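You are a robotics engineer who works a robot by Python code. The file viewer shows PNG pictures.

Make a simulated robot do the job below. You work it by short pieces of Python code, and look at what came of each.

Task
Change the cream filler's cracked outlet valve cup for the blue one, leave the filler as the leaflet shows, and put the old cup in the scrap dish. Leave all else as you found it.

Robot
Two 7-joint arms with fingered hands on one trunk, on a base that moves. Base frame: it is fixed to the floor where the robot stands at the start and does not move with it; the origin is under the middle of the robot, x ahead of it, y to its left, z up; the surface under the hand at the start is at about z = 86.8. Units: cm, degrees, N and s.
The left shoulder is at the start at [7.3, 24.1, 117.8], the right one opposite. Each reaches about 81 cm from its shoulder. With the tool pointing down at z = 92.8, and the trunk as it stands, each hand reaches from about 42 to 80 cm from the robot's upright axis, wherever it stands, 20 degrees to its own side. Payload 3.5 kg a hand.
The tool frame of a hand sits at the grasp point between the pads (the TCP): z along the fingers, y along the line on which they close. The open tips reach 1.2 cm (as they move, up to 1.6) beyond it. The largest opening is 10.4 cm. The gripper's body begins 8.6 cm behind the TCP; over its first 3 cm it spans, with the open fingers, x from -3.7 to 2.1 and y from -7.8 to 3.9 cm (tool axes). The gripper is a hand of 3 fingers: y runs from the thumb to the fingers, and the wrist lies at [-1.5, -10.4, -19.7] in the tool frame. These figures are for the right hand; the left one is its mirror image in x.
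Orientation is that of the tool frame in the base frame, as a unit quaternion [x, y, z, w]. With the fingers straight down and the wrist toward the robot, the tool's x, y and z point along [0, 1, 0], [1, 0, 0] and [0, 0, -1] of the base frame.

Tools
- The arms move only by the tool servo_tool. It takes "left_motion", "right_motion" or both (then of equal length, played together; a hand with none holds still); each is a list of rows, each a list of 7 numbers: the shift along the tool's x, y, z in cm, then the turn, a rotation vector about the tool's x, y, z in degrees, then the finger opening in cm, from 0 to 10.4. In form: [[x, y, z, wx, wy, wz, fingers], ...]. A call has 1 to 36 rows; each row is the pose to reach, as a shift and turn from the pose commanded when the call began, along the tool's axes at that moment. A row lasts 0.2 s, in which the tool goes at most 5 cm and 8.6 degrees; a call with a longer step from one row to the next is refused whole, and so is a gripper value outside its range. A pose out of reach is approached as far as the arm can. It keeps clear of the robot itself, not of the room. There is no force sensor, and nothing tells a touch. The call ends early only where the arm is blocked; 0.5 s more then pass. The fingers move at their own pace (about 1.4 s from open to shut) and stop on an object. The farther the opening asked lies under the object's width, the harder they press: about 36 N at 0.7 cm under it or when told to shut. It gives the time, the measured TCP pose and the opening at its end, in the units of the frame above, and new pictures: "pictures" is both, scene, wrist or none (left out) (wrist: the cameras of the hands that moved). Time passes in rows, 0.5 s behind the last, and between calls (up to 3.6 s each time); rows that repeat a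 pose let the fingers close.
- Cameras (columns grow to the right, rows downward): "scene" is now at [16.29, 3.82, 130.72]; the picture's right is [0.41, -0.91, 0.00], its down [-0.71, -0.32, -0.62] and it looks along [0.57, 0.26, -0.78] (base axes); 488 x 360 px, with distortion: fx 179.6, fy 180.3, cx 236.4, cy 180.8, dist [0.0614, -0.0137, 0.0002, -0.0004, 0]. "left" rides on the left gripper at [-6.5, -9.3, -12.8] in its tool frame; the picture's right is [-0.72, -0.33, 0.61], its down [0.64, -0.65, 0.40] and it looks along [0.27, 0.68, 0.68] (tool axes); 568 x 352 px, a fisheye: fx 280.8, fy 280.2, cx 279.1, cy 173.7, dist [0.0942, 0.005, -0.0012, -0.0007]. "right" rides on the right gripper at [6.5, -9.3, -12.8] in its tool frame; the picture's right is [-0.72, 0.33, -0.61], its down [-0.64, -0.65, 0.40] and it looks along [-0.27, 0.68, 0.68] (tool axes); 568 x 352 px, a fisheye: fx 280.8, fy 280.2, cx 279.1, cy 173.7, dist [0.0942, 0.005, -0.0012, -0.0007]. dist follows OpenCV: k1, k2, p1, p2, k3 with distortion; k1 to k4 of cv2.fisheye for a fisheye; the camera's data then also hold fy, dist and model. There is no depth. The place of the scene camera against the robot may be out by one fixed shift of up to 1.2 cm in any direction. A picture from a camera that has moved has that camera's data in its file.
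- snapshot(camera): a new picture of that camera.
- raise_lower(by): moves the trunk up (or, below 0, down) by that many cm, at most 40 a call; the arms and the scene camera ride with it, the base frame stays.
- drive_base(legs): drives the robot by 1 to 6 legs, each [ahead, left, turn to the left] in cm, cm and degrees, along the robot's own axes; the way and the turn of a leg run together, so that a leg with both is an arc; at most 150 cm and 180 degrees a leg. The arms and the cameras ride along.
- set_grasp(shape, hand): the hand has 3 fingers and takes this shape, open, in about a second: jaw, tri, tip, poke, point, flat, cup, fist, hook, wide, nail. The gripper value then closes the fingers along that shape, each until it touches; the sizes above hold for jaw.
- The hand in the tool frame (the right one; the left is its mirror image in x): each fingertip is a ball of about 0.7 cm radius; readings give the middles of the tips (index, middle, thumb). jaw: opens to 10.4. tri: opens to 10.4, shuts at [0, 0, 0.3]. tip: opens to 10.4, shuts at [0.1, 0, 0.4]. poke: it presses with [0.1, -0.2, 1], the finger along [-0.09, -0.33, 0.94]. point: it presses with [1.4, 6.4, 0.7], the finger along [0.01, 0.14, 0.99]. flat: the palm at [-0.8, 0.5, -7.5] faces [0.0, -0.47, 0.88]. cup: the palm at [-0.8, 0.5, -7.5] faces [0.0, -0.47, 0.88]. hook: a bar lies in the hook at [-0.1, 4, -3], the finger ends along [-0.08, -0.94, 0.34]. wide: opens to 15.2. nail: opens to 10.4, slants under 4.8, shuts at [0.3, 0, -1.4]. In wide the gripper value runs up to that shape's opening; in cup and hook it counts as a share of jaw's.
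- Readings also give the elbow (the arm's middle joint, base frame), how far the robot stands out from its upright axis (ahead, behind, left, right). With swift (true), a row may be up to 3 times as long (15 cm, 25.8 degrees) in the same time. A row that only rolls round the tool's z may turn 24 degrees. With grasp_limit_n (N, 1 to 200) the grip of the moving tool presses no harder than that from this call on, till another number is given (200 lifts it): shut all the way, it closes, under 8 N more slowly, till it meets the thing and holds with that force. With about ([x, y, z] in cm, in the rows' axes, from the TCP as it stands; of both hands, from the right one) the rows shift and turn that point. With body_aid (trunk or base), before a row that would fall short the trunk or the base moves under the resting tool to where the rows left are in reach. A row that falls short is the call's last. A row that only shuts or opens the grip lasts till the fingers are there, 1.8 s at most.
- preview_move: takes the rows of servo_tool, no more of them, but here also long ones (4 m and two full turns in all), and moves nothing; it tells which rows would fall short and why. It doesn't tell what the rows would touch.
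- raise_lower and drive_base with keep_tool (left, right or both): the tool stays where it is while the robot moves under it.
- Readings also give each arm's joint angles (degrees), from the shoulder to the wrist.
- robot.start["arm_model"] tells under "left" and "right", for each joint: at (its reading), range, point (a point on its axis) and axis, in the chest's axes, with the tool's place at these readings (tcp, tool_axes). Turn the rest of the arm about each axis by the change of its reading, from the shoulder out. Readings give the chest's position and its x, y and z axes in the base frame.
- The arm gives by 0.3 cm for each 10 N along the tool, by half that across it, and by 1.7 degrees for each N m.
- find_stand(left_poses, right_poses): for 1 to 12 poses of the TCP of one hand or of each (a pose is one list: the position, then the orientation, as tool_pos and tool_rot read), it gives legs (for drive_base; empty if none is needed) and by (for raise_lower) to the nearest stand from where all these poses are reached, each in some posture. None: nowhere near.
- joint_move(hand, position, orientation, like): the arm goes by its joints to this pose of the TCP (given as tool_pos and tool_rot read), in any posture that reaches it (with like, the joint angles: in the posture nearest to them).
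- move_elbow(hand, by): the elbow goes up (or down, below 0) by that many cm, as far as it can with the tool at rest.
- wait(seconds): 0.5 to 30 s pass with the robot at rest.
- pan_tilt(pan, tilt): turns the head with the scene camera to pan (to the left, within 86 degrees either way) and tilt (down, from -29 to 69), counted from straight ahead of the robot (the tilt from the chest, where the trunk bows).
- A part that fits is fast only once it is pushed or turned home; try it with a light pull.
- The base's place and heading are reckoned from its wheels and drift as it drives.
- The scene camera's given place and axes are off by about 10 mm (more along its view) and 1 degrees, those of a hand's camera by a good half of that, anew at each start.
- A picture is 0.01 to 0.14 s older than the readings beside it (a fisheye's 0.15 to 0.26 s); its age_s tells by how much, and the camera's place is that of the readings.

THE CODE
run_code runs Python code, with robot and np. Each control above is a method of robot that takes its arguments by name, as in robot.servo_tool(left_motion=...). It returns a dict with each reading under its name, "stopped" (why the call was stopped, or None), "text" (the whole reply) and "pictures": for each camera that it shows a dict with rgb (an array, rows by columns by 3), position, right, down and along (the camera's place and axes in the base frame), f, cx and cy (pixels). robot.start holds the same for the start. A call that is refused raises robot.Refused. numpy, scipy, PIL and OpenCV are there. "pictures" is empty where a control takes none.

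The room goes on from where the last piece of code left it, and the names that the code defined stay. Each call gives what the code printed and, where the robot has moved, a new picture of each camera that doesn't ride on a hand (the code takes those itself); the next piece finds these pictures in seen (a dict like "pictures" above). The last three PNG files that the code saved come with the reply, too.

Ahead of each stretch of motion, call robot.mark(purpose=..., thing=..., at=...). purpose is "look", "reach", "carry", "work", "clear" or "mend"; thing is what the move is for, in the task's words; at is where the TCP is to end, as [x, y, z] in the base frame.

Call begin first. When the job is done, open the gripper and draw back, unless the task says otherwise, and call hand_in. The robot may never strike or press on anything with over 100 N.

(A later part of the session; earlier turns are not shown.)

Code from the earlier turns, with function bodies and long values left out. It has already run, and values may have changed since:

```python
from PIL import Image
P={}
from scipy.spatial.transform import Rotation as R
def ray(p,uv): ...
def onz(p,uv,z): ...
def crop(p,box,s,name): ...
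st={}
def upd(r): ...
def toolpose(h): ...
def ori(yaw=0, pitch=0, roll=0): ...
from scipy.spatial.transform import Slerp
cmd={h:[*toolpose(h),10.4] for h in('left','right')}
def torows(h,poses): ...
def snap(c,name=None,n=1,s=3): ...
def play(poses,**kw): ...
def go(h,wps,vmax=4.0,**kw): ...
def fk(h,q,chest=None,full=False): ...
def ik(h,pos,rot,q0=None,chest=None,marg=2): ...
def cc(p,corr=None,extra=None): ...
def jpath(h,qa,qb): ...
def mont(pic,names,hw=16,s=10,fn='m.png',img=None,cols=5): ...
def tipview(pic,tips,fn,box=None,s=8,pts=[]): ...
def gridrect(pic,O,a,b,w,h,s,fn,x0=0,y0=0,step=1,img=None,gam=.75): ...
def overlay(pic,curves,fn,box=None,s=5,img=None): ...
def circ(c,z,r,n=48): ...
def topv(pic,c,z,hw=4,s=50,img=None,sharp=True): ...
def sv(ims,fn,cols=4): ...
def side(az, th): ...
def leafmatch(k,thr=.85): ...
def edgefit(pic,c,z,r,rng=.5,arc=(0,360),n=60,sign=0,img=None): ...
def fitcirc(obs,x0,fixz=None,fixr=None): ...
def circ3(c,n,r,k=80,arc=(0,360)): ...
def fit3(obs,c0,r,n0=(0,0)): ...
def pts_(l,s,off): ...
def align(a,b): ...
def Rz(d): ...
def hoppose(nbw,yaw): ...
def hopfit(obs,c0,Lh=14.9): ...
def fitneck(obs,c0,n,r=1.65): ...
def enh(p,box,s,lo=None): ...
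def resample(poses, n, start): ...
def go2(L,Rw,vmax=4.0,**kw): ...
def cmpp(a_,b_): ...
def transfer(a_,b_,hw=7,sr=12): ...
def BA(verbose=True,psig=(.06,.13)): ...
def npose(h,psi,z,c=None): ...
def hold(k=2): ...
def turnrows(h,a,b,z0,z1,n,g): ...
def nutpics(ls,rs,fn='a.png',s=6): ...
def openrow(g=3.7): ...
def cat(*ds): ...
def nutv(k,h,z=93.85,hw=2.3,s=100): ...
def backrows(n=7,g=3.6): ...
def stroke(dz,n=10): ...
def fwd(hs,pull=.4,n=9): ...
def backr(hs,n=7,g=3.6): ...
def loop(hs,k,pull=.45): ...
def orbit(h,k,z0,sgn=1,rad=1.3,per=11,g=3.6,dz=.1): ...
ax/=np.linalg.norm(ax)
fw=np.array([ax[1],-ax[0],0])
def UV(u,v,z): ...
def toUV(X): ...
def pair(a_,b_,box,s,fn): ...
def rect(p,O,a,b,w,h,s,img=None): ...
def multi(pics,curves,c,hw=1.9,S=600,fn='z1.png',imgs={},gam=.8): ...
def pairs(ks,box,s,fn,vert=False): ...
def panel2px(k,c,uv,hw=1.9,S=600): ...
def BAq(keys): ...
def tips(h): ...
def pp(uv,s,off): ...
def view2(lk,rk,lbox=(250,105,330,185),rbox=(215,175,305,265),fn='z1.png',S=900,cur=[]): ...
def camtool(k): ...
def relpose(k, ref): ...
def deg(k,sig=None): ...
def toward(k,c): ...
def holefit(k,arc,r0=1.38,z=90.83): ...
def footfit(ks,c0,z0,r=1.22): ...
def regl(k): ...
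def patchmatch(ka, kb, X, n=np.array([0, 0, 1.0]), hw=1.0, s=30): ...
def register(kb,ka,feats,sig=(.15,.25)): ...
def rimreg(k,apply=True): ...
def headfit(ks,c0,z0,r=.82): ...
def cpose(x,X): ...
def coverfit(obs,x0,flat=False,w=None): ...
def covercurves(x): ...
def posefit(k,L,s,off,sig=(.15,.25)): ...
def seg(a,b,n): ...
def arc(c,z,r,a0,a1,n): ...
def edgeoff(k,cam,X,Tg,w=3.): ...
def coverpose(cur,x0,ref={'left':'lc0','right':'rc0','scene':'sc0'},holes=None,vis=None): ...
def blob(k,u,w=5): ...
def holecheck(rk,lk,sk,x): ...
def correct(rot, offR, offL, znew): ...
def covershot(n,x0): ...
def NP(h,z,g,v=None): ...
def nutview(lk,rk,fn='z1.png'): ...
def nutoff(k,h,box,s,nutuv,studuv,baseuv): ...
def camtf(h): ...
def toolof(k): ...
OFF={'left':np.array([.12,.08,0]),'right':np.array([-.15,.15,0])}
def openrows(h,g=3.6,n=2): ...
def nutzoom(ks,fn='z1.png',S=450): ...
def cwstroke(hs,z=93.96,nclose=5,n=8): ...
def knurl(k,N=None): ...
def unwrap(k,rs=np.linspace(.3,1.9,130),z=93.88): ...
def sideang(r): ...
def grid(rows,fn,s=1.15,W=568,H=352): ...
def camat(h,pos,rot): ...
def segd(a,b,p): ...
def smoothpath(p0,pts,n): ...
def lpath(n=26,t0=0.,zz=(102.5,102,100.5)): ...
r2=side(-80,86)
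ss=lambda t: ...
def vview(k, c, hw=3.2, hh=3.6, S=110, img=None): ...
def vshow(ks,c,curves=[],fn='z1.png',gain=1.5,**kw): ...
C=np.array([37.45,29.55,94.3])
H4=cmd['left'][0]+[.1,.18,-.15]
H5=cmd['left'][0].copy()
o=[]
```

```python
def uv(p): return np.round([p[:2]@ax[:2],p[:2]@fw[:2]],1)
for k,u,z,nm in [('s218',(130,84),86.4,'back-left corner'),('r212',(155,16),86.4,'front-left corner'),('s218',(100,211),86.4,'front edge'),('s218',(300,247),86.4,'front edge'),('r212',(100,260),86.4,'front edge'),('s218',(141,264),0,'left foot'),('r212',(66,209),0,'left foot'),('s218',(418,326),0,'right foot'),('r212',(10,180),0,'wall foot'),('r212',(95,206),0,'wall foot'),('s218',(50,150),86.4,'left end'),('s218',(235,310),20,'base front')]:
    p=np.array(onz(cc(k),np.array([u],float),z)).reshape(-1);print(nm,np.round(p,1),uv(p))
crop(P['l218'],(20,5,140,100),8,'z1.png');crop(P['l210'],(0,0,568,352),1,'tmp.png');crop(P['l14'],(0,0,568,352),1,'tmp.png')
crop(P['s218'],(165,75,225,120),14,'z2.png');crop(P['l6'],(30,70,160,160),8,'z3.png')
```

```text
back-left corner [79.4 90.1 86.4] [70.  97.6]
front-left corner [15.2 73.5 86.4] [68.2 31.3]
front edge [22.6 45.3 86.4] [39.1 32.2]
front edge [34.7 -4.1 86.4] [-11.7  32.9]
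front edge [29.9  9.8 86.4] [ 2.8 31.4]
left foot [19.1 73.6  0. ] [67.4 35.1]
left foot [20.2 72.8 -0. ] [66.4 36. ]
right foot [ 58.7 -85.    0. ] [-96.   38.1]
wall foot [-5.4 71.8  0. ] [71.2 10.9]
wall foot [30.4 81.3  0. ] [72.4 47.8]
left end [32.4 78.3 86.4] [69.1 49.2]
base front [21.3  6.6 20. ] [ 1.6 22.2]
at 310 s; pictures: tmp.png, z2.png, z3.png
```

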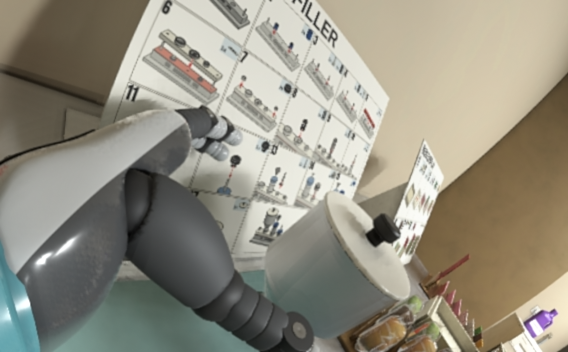

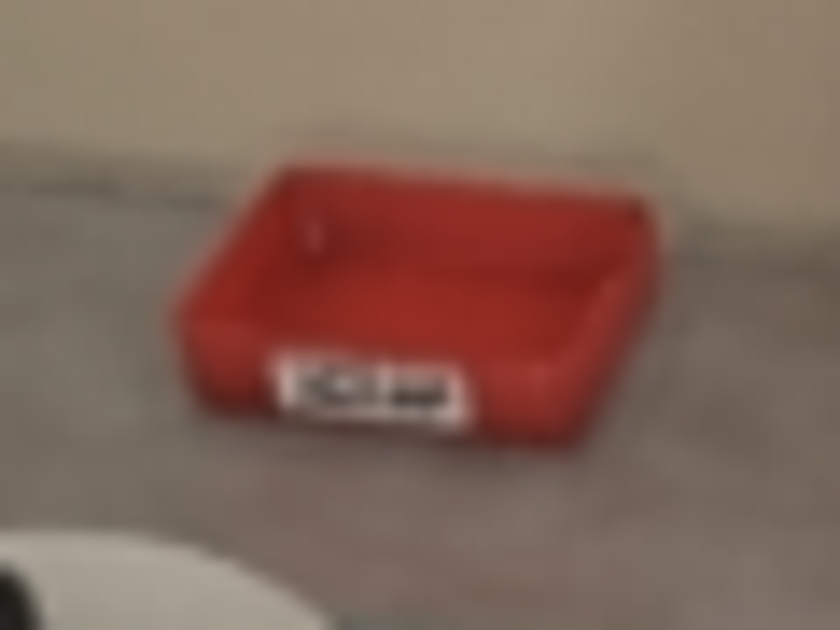

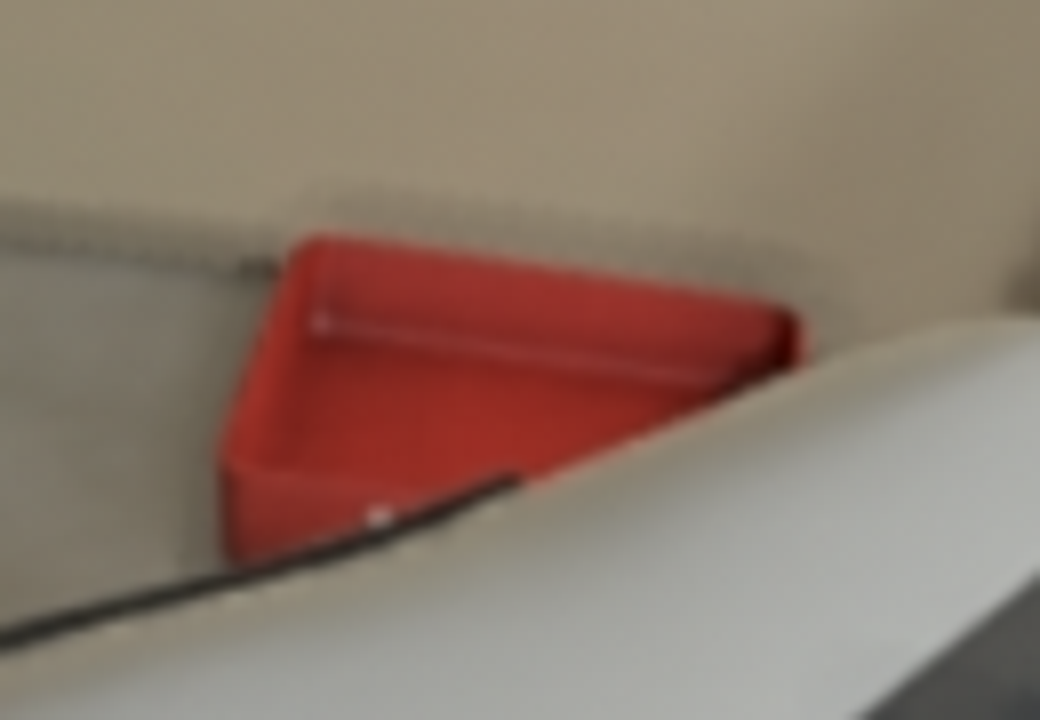

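```python
p=cmd['left'][0]+[0,0,.1];zt=r2.apply([0,0,1]);yt=r2.apply([0,1,0])
BK=p-zt*9+[0,0,.5]
robot.mark(purpose='clear',thing='hopper',at=BK.tolist())
L=[(p,r2,g) for g in (9.3,10.2,11.2,12.3,13.3,13.4)]+[(p-yt*.3*min(1,d/2)-zt*d+[0,0,.5*d/9],r2,13.4) for d in (.8,2.3,4.3,6.3,8,9,9)]
RR=(np.array([33.,-8,106]),ori(45,12));sl=Slerp([0,1],R.concatenate([cmd['right'][1],RR[1]]));p0=cmd['right'][0]
Rr=[tuple(cmd['right'])]*4+[(p0+(RR[0]-p0)*ss(i/8),sl(ss(i/8)),3.8) for i in range(1,9)]
print(robot.preview_move(left_motion=torows('left',L),right_motion=torows('right',Rr+[Rr[-1]]))['text'][:400])
r=play({'left':L,'right':Rr},grasp_limit_n=25)
print(st['left_elbow'],st['right_elbow'],st['stands out'])
snap('left','l219',8,2);snap('right','r219',8,2);snap('scene','s219',6,0)
o=[]
for k in ('s1','s2','s218','s219'):
    t,to,d,rt=vview(k,[37.45,29.55,100],hw=8,hh=14,S=30);o.append(t)
Image.fromarray(np.hstack(o)).save('z2.png')
```

```text
right hand would fall short: row 8, 9, 10, 11, 12, 13 (row 8: joint 4 at its end (1 is at the shoulder); short by 0.8 cm and 1.0 degrees; the last pose is in reach with the trunk moved by -15.0 cm; with body_aid the robot looks for a place from which the rows are in reach)
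left fingertips at the last pose, as now bent (base frame): [[40.7, 39.0, 104.1], [40.8, 39.0, 102.4], [30.5, 37.3, 103.6]]
ri
left pos [ 37.46  32.15 102.43] err [ 1.48 -6.46 -1.05] rerr [0.25 0.13 0.11] open 13.33 J [-32.1, 44.4, 39.3, 120.6, 134.1, -45.9, 11.2]
right pos [ 34.84   0.55 102.79] err [ 1.84  8.55 -3.21] rerr [ 4.01 -2.1  15.57] open 3.72 J [103.2, 41.0, -90.3, 143.8, 51.8, -52.2, 57.9]
[-4.39, 46.23, 100.54] [31.89, -41.64, 119.39] [45.8, 24.0, 55.4, 47.6]
at 313 s; pictures: scene, l219.png, r219.png, z2.png
```

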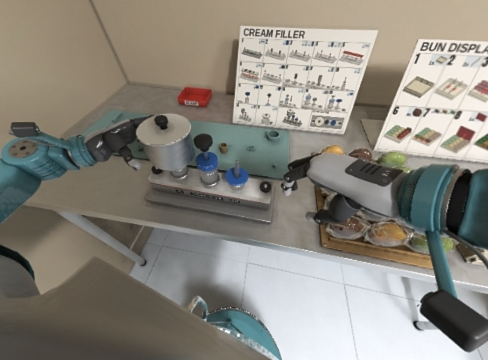

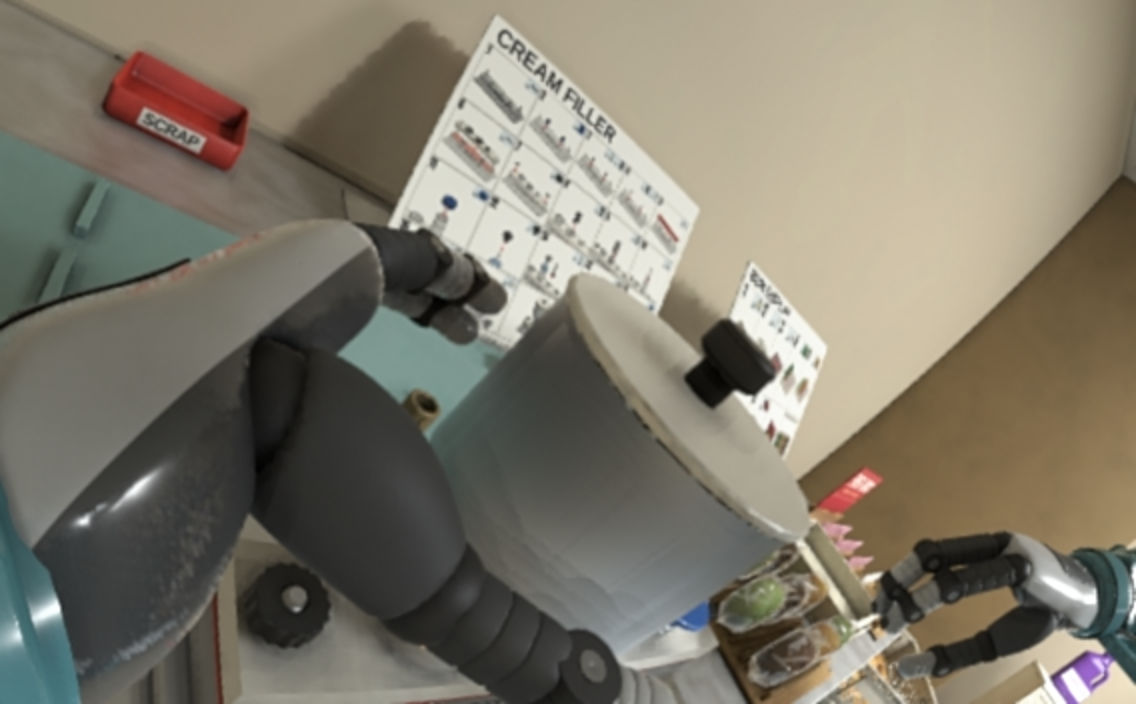

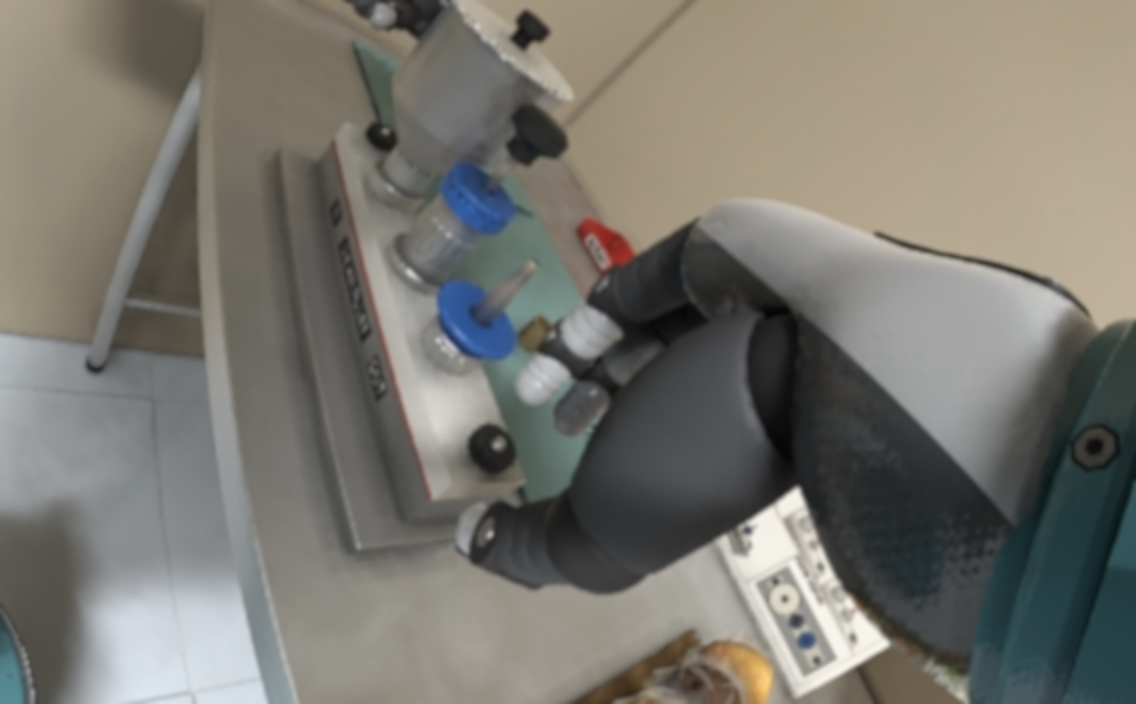

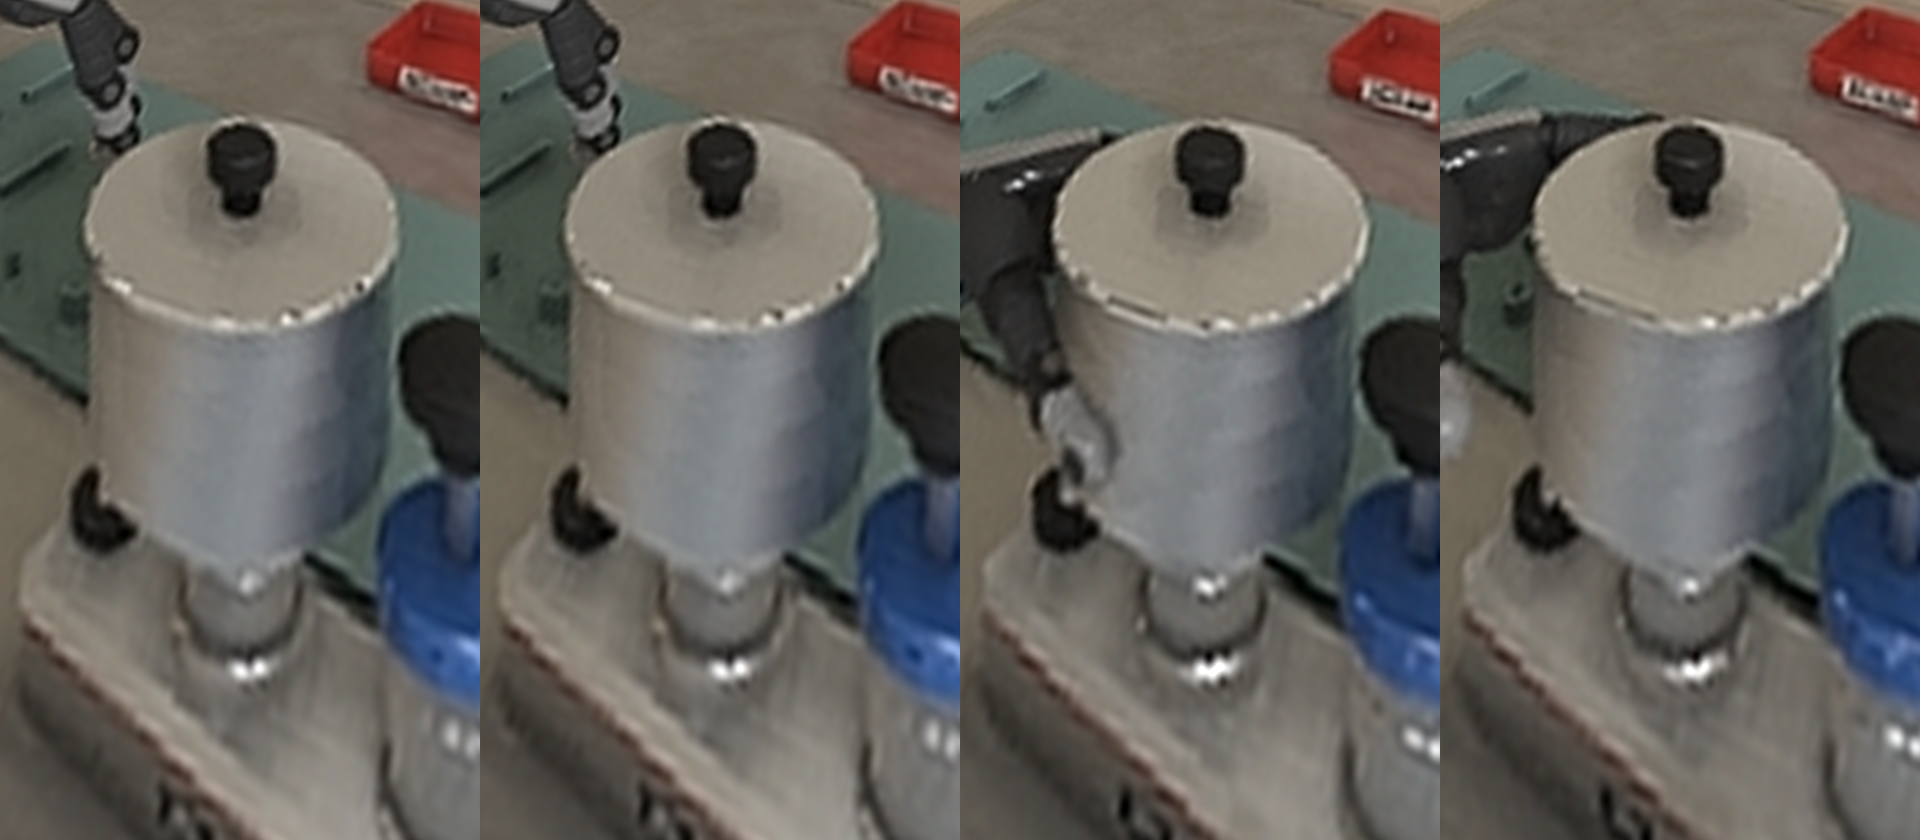

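```python
cmd['left']=list(L[7]);cmd['right'][0],cmd['right'][1]=toolpose('right')
robot.mark(purpose='clear',thing='hopper',at=BK.tolist())
L2=[(p-yt*.3-zt*d+[0,0,.5*d/9],r2,13.4) for d in (3.5,5.5,7.5,9,10,10)]
RR=(np.array([41.,-8,105]),ori(52,14));sl=Slerp([0,1],R.concatenate([cmd['right'][1],RR[1]]));p0=cmd['right'][0]
Rr=[(p0+(RR[0]-p0)*i/5,sl(i/5),3.8) for i in (1,2,3,4,5,5)]
t=robot.preview_move(left_motion=torows('left',L2),right_motion=torows('right',Rr))['text'];print(t[:300])
if t.startswith('every'):
    r=play({'left':L2,'right':Rr},grasp_limit_n=25)
    print(st['left_elbow'],st['right_elbow'],st['stands out'])
    snap('left','l220',6,2)
# robot's waist seen from the left camera earlier
for u in [(262,143),(283,135),(300,168),(325,158)]:
    q=cc('l202');d=ray(q,np.array([u],float)).reshape(-1);X=q['position']+d*((0-q['position'][1])/d[1]);print(u,np.round(X,1))
```

```text
every row is in reach
left fingertips at the last pose, as now bent (base frame): [[43.0, 41.5, 104.3], [43.1, 41.4, 102.6], [28.5, 39.0, 103.7]]
right fingertips at the last pose, as now bent (base frame): [[42.0, -5.6, 105.3], [43.3, -6.7, 105.4], [39.3, -10.1, 104.2]]
left pos [ 35.86  39.64 103.64] err [0.05 0.05 0.04] rerr [0.31 0.08 0.05] open 13.33 J [-31.6, 45.5, 48.5, 107.9, 140.0, -60.2, 8.9]
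right pos [ 40.92  -8.09 105.23] err [-0.08 -0.09  0.23] rerr [-0.07 -0.06  0.39] open 3.72 J [110.1, 57.3, -91.3, 138.2, 70.1, -47.8, 40.2]
[-3.8, 47.11, 101.35] [25.69, -47.97, 120.92] [45.8, 24.0, 62.8, 54.0]
(262, 143) [-2.2  0.  68.3]
(283, 135) [-10.2   0.   59.5]
(300, 168) [-3.   0.  49.7]
(325, 158) [-15.2   0.   33.3]
at 314 s; pictures: scene, l220.png
```

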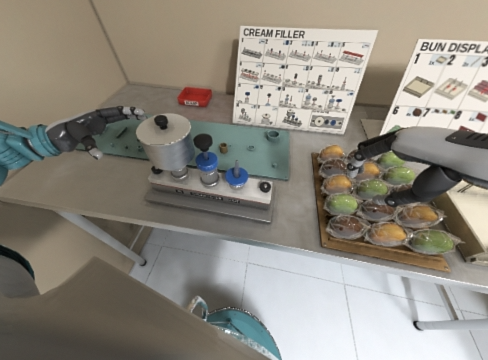

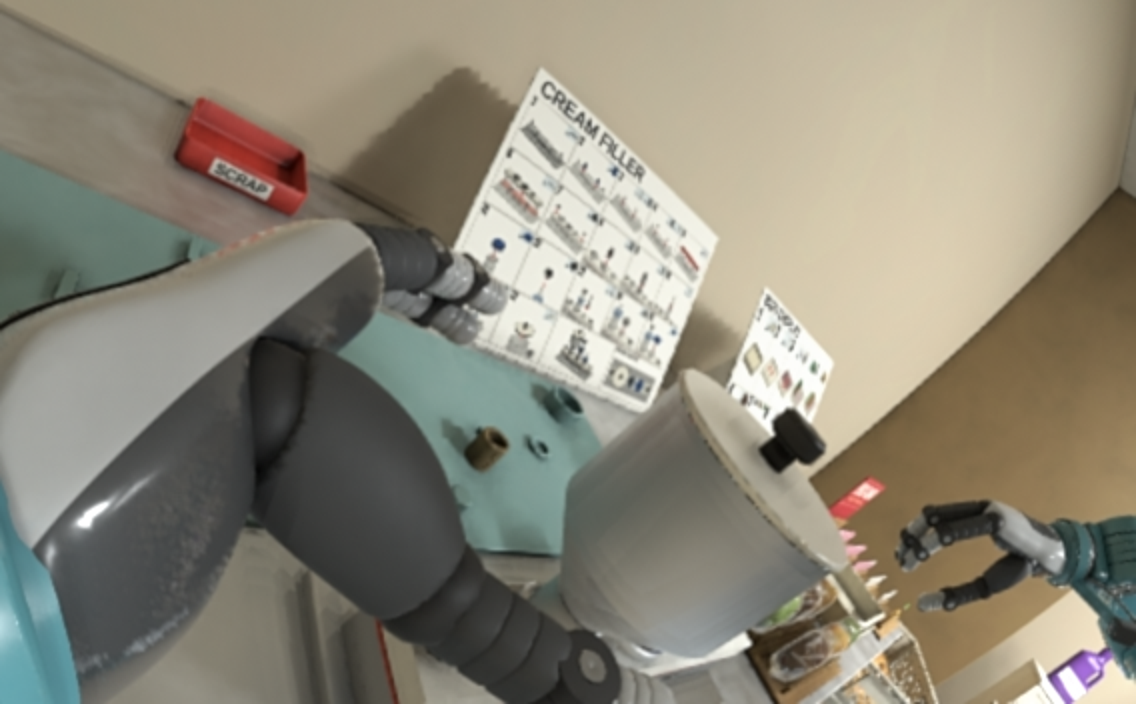

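```python
def rect(c,a,b,z,n=14):
    K=[c[:2]+s1*a*ax[:2]+s2*b*fw[:2] for s1,s2 in((1,1),(1,-1),(-1,-1),(-1,1),(1,1))]
    return np.array([[*(K[i]+(K[i+1]-K[i])*t),z] for i in range(4) for t in np.linspace(0,1,n,endpoint=False)])
DC=np.array([81.6,53.0,88])
multi(['l220','l6','s219','r202'],[rect(DC,5.5,5.3,89.4),rect(DC,5.2,5.,86.5)],DC,hw=9,S=480)
def chest_after(dx,dy,turn):
    cp,ca=np.array(st['chest position']),np.array(st['chest axes']).T;M=R.from_euler('z',turn,degrees=True).as_matrix();return M@cp+[dx,dy,0],M@ca
for mv in [(4.2,13.2,-12),(5,14,-14)]:
    ch=chest_after(*mv);q=np.array([60,60,-60,90,140,-60,-20.]);print(mv)
    for name,p_,r_ in [('hover',(55.5,29,95),ori(-88)),('cup',(56.1,26.6,88.8),ori(-88)),('mid',(66,42,96),ori(-40)),('d0',(81,53,88.8),ori(10,0)),('d8',(81,53,88.8),ori(10,8)),('d8up',(81,53,94),ori(10,8)),('d15',(81,53,88.8),ori(10,15))]:
        q,e=ik('left',np.array(p_,float),r_,q,ch);_,_,js=fk('left',q,ch,full=True);print(name,np.round(q),round(e,2),'elb',np.round(js[3]),uv(js[3]),'wr',np.round(js[5]))
```

```text
(4.2, 13.2, -12)
hover [ 73.  65. -62. 103. 105. -69. -44.] 0.0 elb [ 36.  58. 112.] [48.4 47.9] wr [ 57.  39. 115.]
cup [ 67.  60. -65. 100. 100. -62. -46.] 0.0 elb [ 37.  56. 109.] [46.5 48.5] wr [ 57.  37. 109.]
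mid [ 73.  72. -61.  90.  91. -59. -14.] 0.0 elb [ 33.  60. 114.] [51.4 45.8] wr [ 59.  50. 116.]
d0 [ 83.  43. -70.  31.  70. -48.  11.] 0.0 elb [ 43.  49. 112.] [38.  52.8] wr [ 70.  53. 109.]
d8 [ 78.  52. -71.  49.  60. -41.  27.] 0.0 elb [ 40.  53. 111.] [42.6 51. ] wr [ 68.  52. 107.]
d8up [ 82.  54. -69.  53.  60. -48.  26.] 0.0 elb [ 40.  54. 113.] [43.5 51. ] wr [ 68.  52. 112.]
d15 [ 72.  56. -69.  58.  48. -36.  39.] 0.0 elb [ 38.  55. 110.] [44.8 49.6] wr [ 66.  52. 105.]
(5, 14, -14)
hover [ 71.  68. -60. 108. 105. -67. -42.] 0.0 elb [ 37.  59. 112.] [49.2 48.9] wr [ 57.  39. 115.]
cup [ 65.  63. -64. 104.  99. -60. -43.] 0.0 elb [ 38.  57. 110.] [47.3 49.7] wr [ 57.  37. 109.]
mid [ 70.  77. -59.  95.  91. -57. -11.] 0.0 elb [ 34.  61. 114.] [52.4 46.5] wr [ 59.  50. 116.]
d0 [ 78.  52. -67.  44.  65. -50.  19.] 0.0 elb [ 43.  52. 111.] [41.3 53.2] wr [ 70.  53. 109.]
d8 [ 73.  58. -67.  58.  56. -43.  32.] 0.0 elb [ 40.  55. 110.] [44.6 51.5] wr [ 68.  52. 107.]
d8up [ 78.  60. -66.  61.  57. -50.  31.] 0.0 elb [ 40.  56. 112.] [45.3 51.6] wr [ 68.  52. 112.]
d15 [ 68.  61. -65.  65.  44. -38.  45.] 0.0 elb [ 39.  57. 110.] [46.4 50.3] wr [ 66.  52. 105.]
at 314 s; pictures: z1.png
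```

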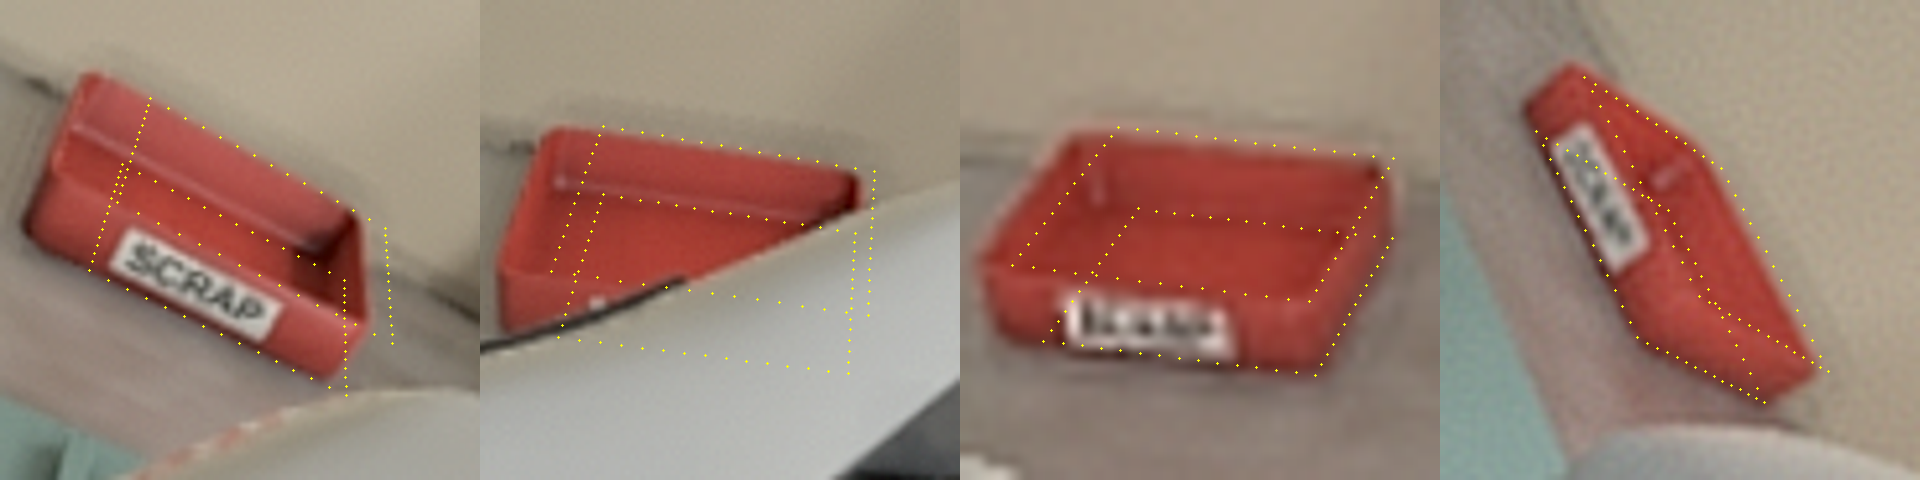

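```python
robot.mark(purpose='reach',thing='old cup',at=[48.,45.,103.6])
r=upd(robot.drive_base(legs=[[3.6,13.8,-13]]));print(r['stopped'],st['robot x, y, heading'],st['left_tool_pos'],st['left_elbow'],st['right_tool_pos'])
for h in ('left','right'): cmd[h][0],cmd[h][1]=toolpose(h)
print(sideang(cmd['left'][1]))
snap('left','l221',6,2);snap('scene','s221',6,0)
```

```text
None [5.38, 13.42, -12.9] [48.92, 44.24, 103.56] [11.69, 60.35, 101.26] [43.26, -3.39, 105.26]
(np.float64(-92.7), np.float64(85.8), np.float64(-0.0))
at 316 s; pictures: scene, l221.png
```

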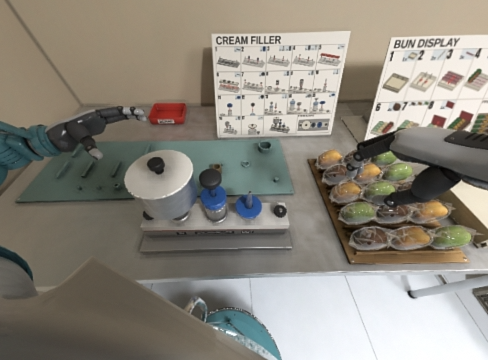

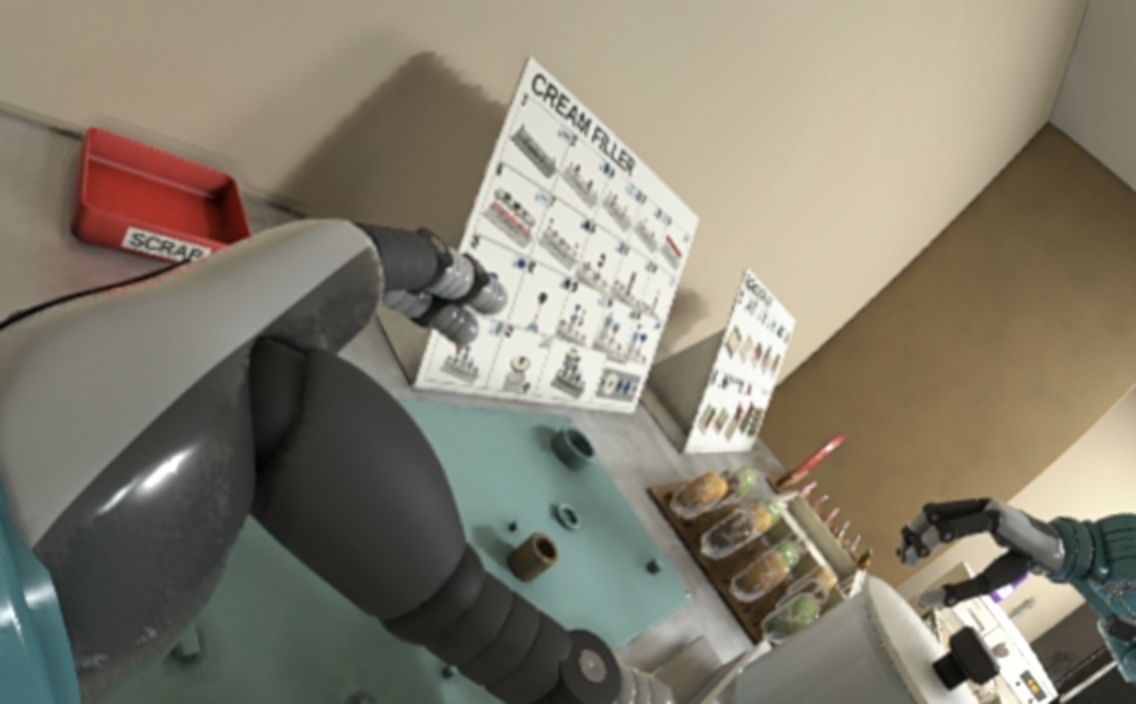

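```python
OC=np.array([56.1,26.6,88.3])
t1=multi(['l220','l221','r212','r202'],[circ(OC,89.7,1.29),circ(OC,86.8,1.29)],OC,hw=3,S=480,fn=None)
DC=np.array([81.3,54.4,88]);t2=multi(['l220','l221','s221','s219'],[rect(DC,6.3,5.2,89.4),rect(DC,6,4.9,86.5)],DC,hw=9,S=480,fn=None)
Image.fromarray(np.vstack([t1,t2])).save('z1.png')
robot.mark(purpose='reach',thing='old cup',at=[55.9,28.5,94.])
r=upd(robot.set_grasp(shape='jaw',hand='left'));cmd['left'][2]=10.4
HC,rc=npose('left',-86,94.,OC);HC=HC+[-.2,1.5,0];n=18
cs=smoothpath(cmd['left'][0],[(53,38.5,101),(55.3,32.5,97.5),HC],n);sl=Slerp([0,1],R.concatenate([cmd['left'][1],rc]))
L=[(cs(i/n),sl(min(1,i/(n-2))),10.4-6.4*min(1,i/8)) for i in range(1,n+1)]
print(max(np.degrees((a[1].inv()*b[1]).magnitude()) for a,b in zip([cmd['left']]+L,L)))
print(robot.preview_move(left_motion=torows('left',L))['text'])
q=np.array(st['left_joint angles'])
for p_,r_,g in L[1::2]:
    q,e=ik('left',p_,r_,q);_,_,js=fk('left',q,full=True);print(np.round(q),round(e,2),'elb',np.round(js[3]),uv(js[3]),'wr',np.round(js[5]),'cam',np.round(p_+r_.apply([-6.5,-9.3,-12.8])))
```

```text
7.104013285551148
every row is in reach
left fingertips at the last pose, as now bent (base frame): [[55.5, 22.3, 93.8], [57.2, 22.2, 93.8], [55.2, 34.1, 94.0]]
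[-24.  52.  42. 103. 138. -65.  -0.] 0.0 elb [ 16.  61. 102.] [56.2 29.3] wr [ 44.  64. 105.] cam [ 42.  55. 111.]
[-16.  58.  34. 100. 137. -68.  -9.] 0.0 elb [ 20.  62. 103.] [56.  33.2] wr [ 48.  62. 106.] cam [ 44.  53. 111.]
[ -5.  64.  23.  98. 134. -70. -18.] 0.0 elb [ 23.  62. 105.] [55.5 36.8] wr [ 51.  60. 108.] cam [ 46.  51. 111.]
[  9.  66.  10.  97. 129. -73. -24.] 0.0 elb [ 27.  62. 106.] [54.3 39.8] wr [ 54.  57. 110.] cam [ 47.  49. 111.]
[ 23.  65.  -1.  97. 120. -77. -28.] 0.0 elb [ 30.  61. 105.] [52.4 42.4] wr [ 56.  54. 112.] cam [ 48.  47. 111.]
[ 34.  62. -10. 100. 111. -81. -31.] 0.0 elb [ 32.  59. 105.] [50.4 44.5] wr [ 57.  50. 114.] cam [ 49.  44. 110.]
[ 41.  58. -17. 103. 101. -84. -35.] 0.0 elb [ 34.  58. 105.] [48.4 46.2] wr [ 57.  45. 115.] cam [ 49.  41. 109.]
[ 46.  55. -23. 107.  92. -87. -38.] 0.0 elb [ 36.  56. 104.] [46.5 47.5] wr [ 56.  40. 115.] cam [ 49.  39. 108.]
[ 46.  53. -25. 107.  89. -85. -37.] 0.0 elb [ 36.  55. 103.] [45.5 47.7] wr [ 57.  39. 114.] cam [ 49.  37. 107.]
at 317 s; pictures: scene, z1.png
```

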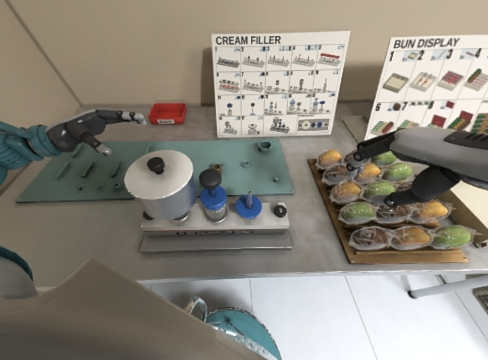

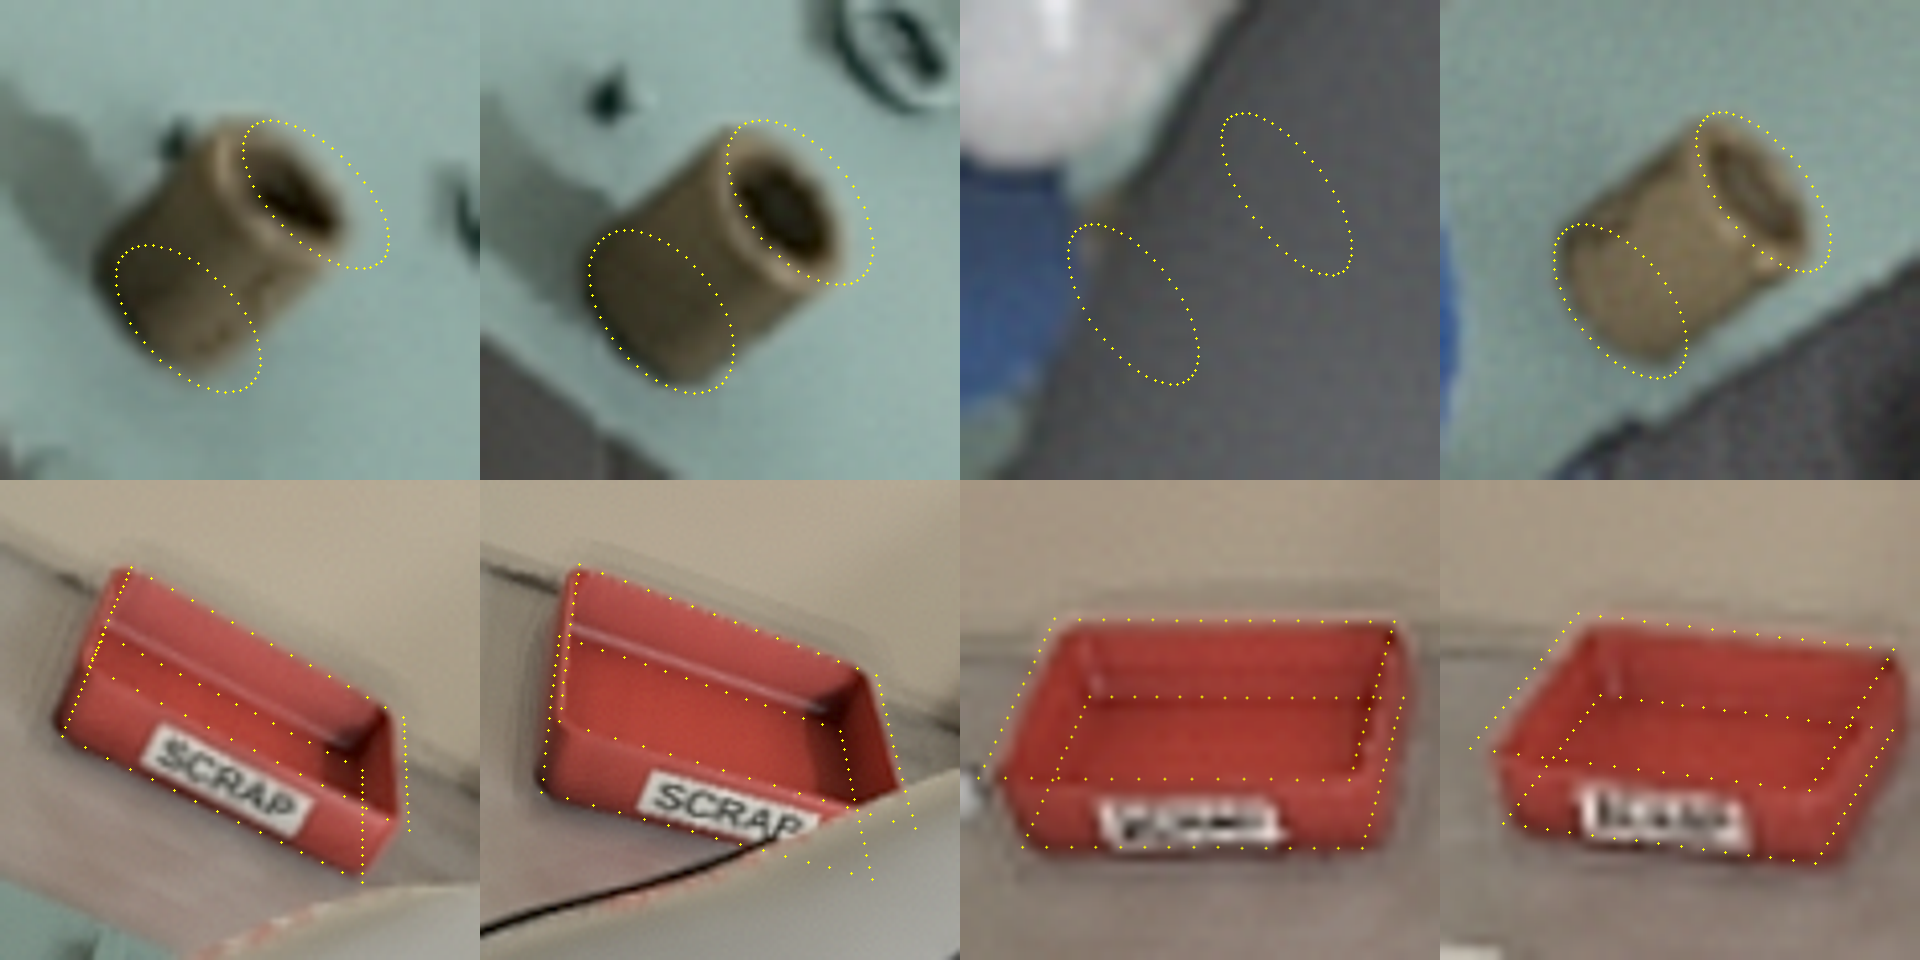

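```python
OC=np.array([56.0,26.8,88.3]);HC,rc=npose('left',-86,92.3,OC);HC=HC+[0,.3,0];n=18
cs=smoothpath(cmd['left'][0],[(53,38.,101),(55.5,30.5,97),HC],n)
L=[(cs(i/n),sl(min(1,i/(n-2))),10.4-6.2*min(1,i/8)) for i in range(1,n+1)]
robot.mark(purpose='reach',thing='old cup',at=npose('left',-86,88.7,OC)[0].tolist())
r=play({'left':L+[L[-1]]},grasp_limit_n=10);print(r['text'][:60],st['left_elbow'],OFF['left'])
snap('left','l222',6,2)
multi(['l221','l222'],[circ(OC,89.7,1.25),circ(OC,86.8,1.25)],OC,hw=3,S=600)
```

```text
left pos [55.79 27.   92.4 ] err [-0.08 -0.17  0.1 ] rerr [-0.12  0.11 -0.1 ] open 4.23 J [47.1, 53.5, -30.5, 106.7, 88.9, -80.4, -37.6]
time_s: 320.9
left_tool_pos: [55.79, 27.0, 92.4]
left_tool_r [36.4, 55.14, 103.8] [0.12 0.08 0.  ]
at 321 s; pictures: scene, l222.png, z1.png
```

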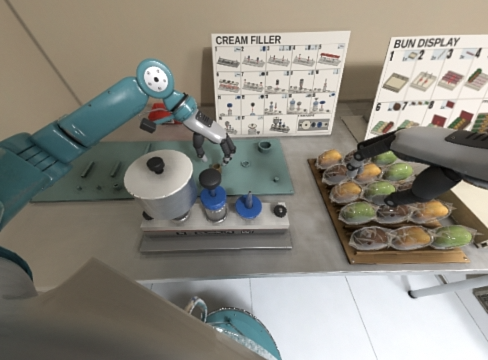

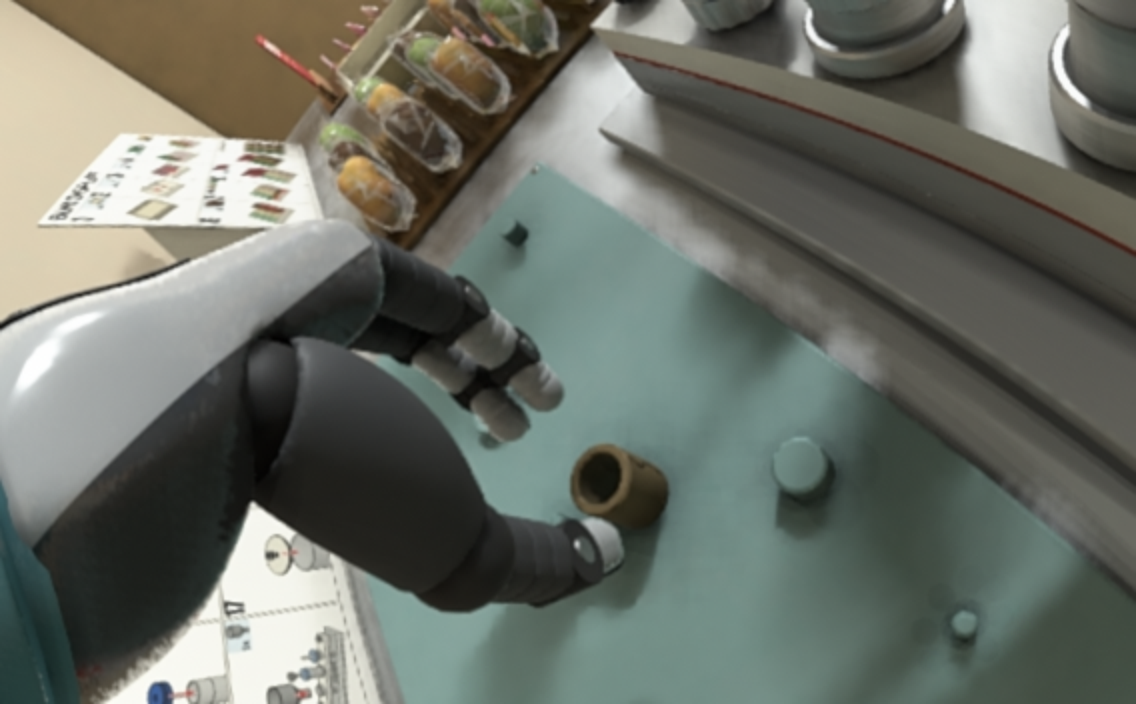

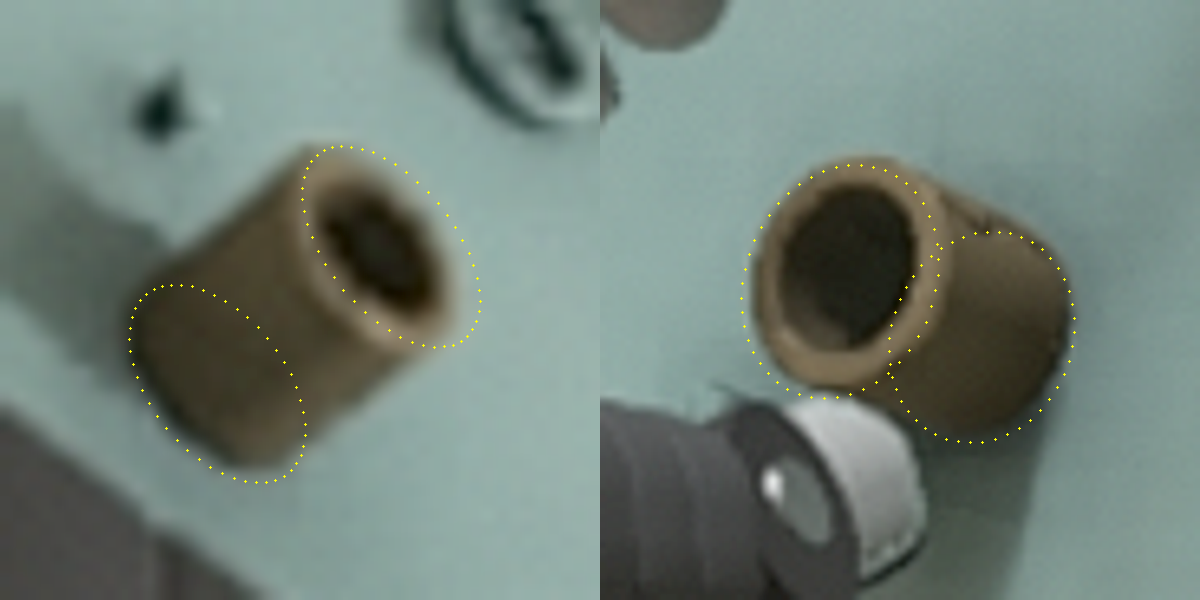

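```python
OC=np.array([56.0,26.72,88.3]);GP,rc=npose('left',-86,88.8,OC)
robot.mark(purpose='reach',thing='old cup',at=GP.tolist())
L=[(GP+[0,0,dz],rc,4.2) for dz in (2.3,1.1,.3,0)]+[(GP,rc,0.)]*5
r=play({'left':L},grasp_limit_n=10);print(st['left_fingertips'])
snap('left','l223',3,0)
if 1.8<st['left_opening']<2.9:
    robot.mark(purpose='carry',thing='old cup',at=(GP+[.3,.6,4]).tolist())
    r=play({'left':[(GP+d,rc,0.) for d in ([0,0,.7],[0,0,1.8],[.1,.2,3],[.3,.6,4],[.3,.6,4])]},grasp_limit_n=10);print(st['left_fingertips'],st['left_elbow'])
    snap('left','l224',4,0);pairs(['l223','l224'],(180,130,400,320),4,'z1.png')
```

```text
left pos [55.8  26.79 88.98] err [-0.07 -0.    0.18] rerr [-0.12  0.11 -0.1 ] open 1.81 J [43.4, 52.4, -31.7, 105.2, 86.3, -76.8, -40.4]
[[-0.53, 1.63, 0.41], [1.03, 1.71, 0.46], [-0.01, -1.71, 0.27]]
left pos [56.14 27.33 92.83] err [-0.03 -0.06  0.03] rerr [-0.11 -0.   -0.22] open 1.81 J [47.8, 53.4, -30.1, 105.9, 89.4, -81.3, -38.1]
[[-0.53, 1.63, 0.41], [1.16, 1.61, 0.25], [-0.01, -1.71, 0.27]] [36.5, 55.18, 103.96]
at 326 s; pictures: scene, z1.png
```

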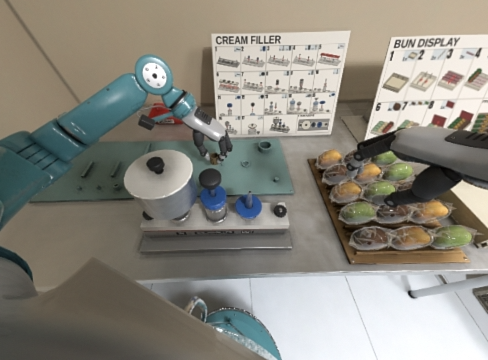

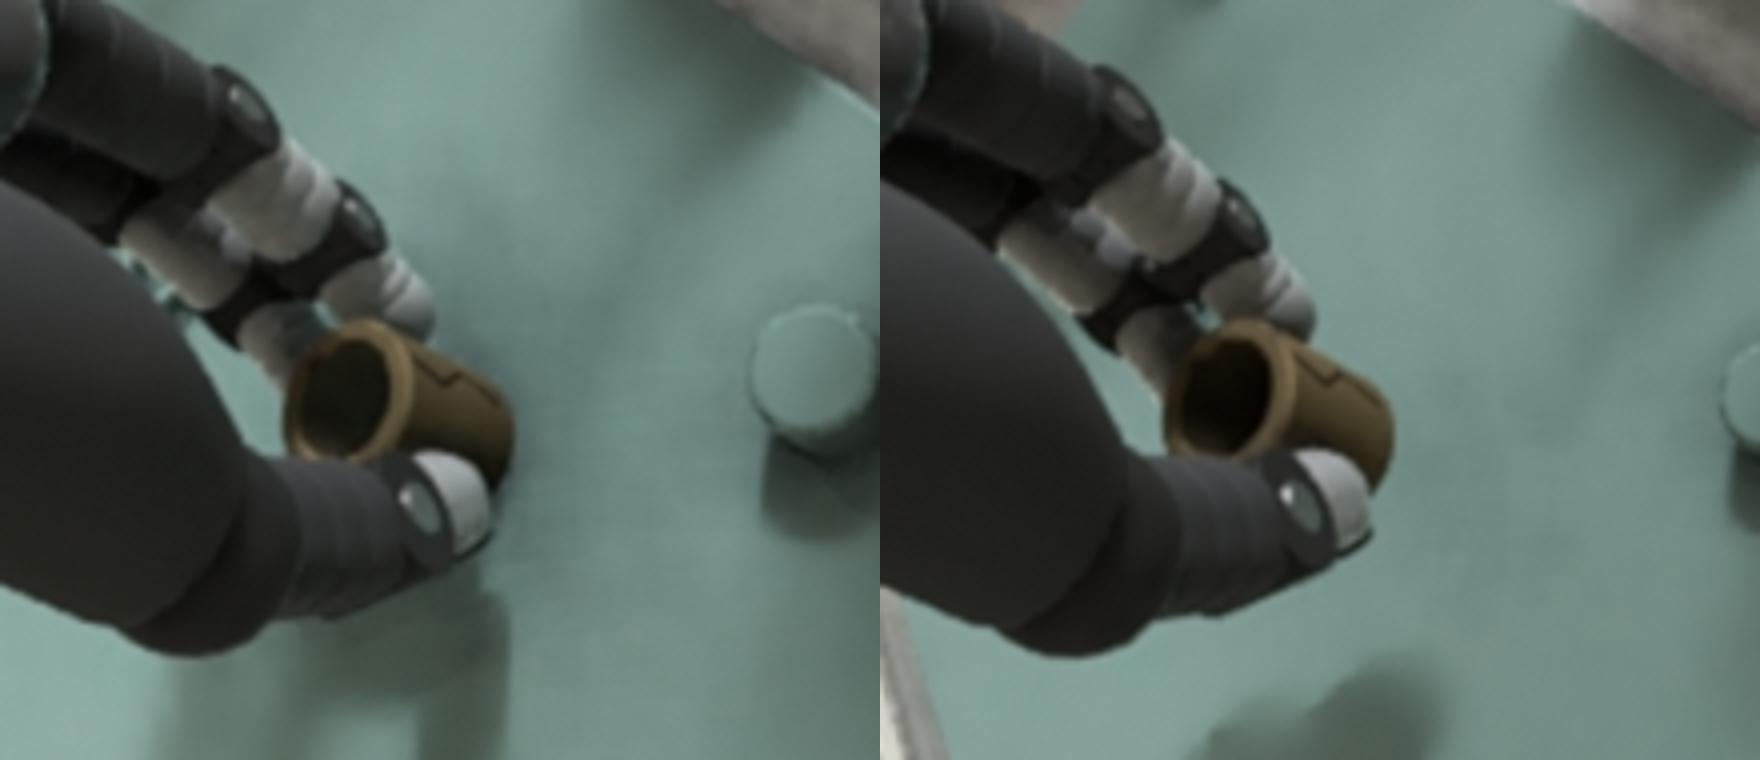

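```python
rd=ori(-10,6);DP=np.array([80.9,54.2,92.3]);n=15
cs=smoothpath(cmd['left'][0],[(62,37.5,95),(73,49.5,95.3),(79.5,53.6,93.8),DP],n);sl=Slerp([0,1],R.concatenate([cmd['left'][1],rd]))
s2=lambda t:t-np.sin(2*np.pi*t)/(2*np.pi)*.5
L=[(cs(s2(i/n)),sl(min(1,i/(n-2))),0.) for i in range(1,n+1)]
print(np.round([np.linalg.norm(a[0]-b[0]) for a,b in zip([cmd['left']]+L,L)],1),max(np.degrees((a[1].inv()*b[1]).magnitude()) for a,b in zip([cmd['left']]+L,L)))
t=robot.preview_move(left_motion=torows('left',L+[(DP-[0,0,3.3],rd,0.)]))['text'];print(t)
if t.startswith('every'):
    robot.mark(purpose='carry',thing='old cup',at=[80.9,54.2,89.0])
    r=play({'left':L+[L[-1]]},grasp_limit_n=10);print(st['left_elbow'])
    snap('left','l225',6,2);snap('scene','s225',6,0)
    pt,rt=toolpose('left');cb=pt+rt.apply([.12,.05,2.1])
    multi(['l225','s225'],[rect(DC,6.3,5.2,89.4),rect(DC,6,4.9,86.8),circ(cb,86.8,1.25)],DC,hw=9,S=700)
```

```text
[1.3 1.5 1.9 2.4 2.9 3.3 3.6 3.8 3.7 3.5 3.1 2.5 1.8 1.5 1.3] 5.861598599497038
every row is in reach
left fingertips at the last pose, as now bent (base frame): [[82.3, 53.3, 88.9], [82.6, 55.0, 89.0], [79.2, 54.4, 88.6]]
left pos [80.91 53.97 92.41] err [ 0.01 -0.23  0.11] rerr [ 0.12 -0.11 -0.15] open 1.81 J [68.1, 47.5, -25.7, 42.4, 60.4, -58.1, -20.9]
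[41.54, 51.93, 108.6]
at 329 s; pictures: scene, l225.png, z1.png
```

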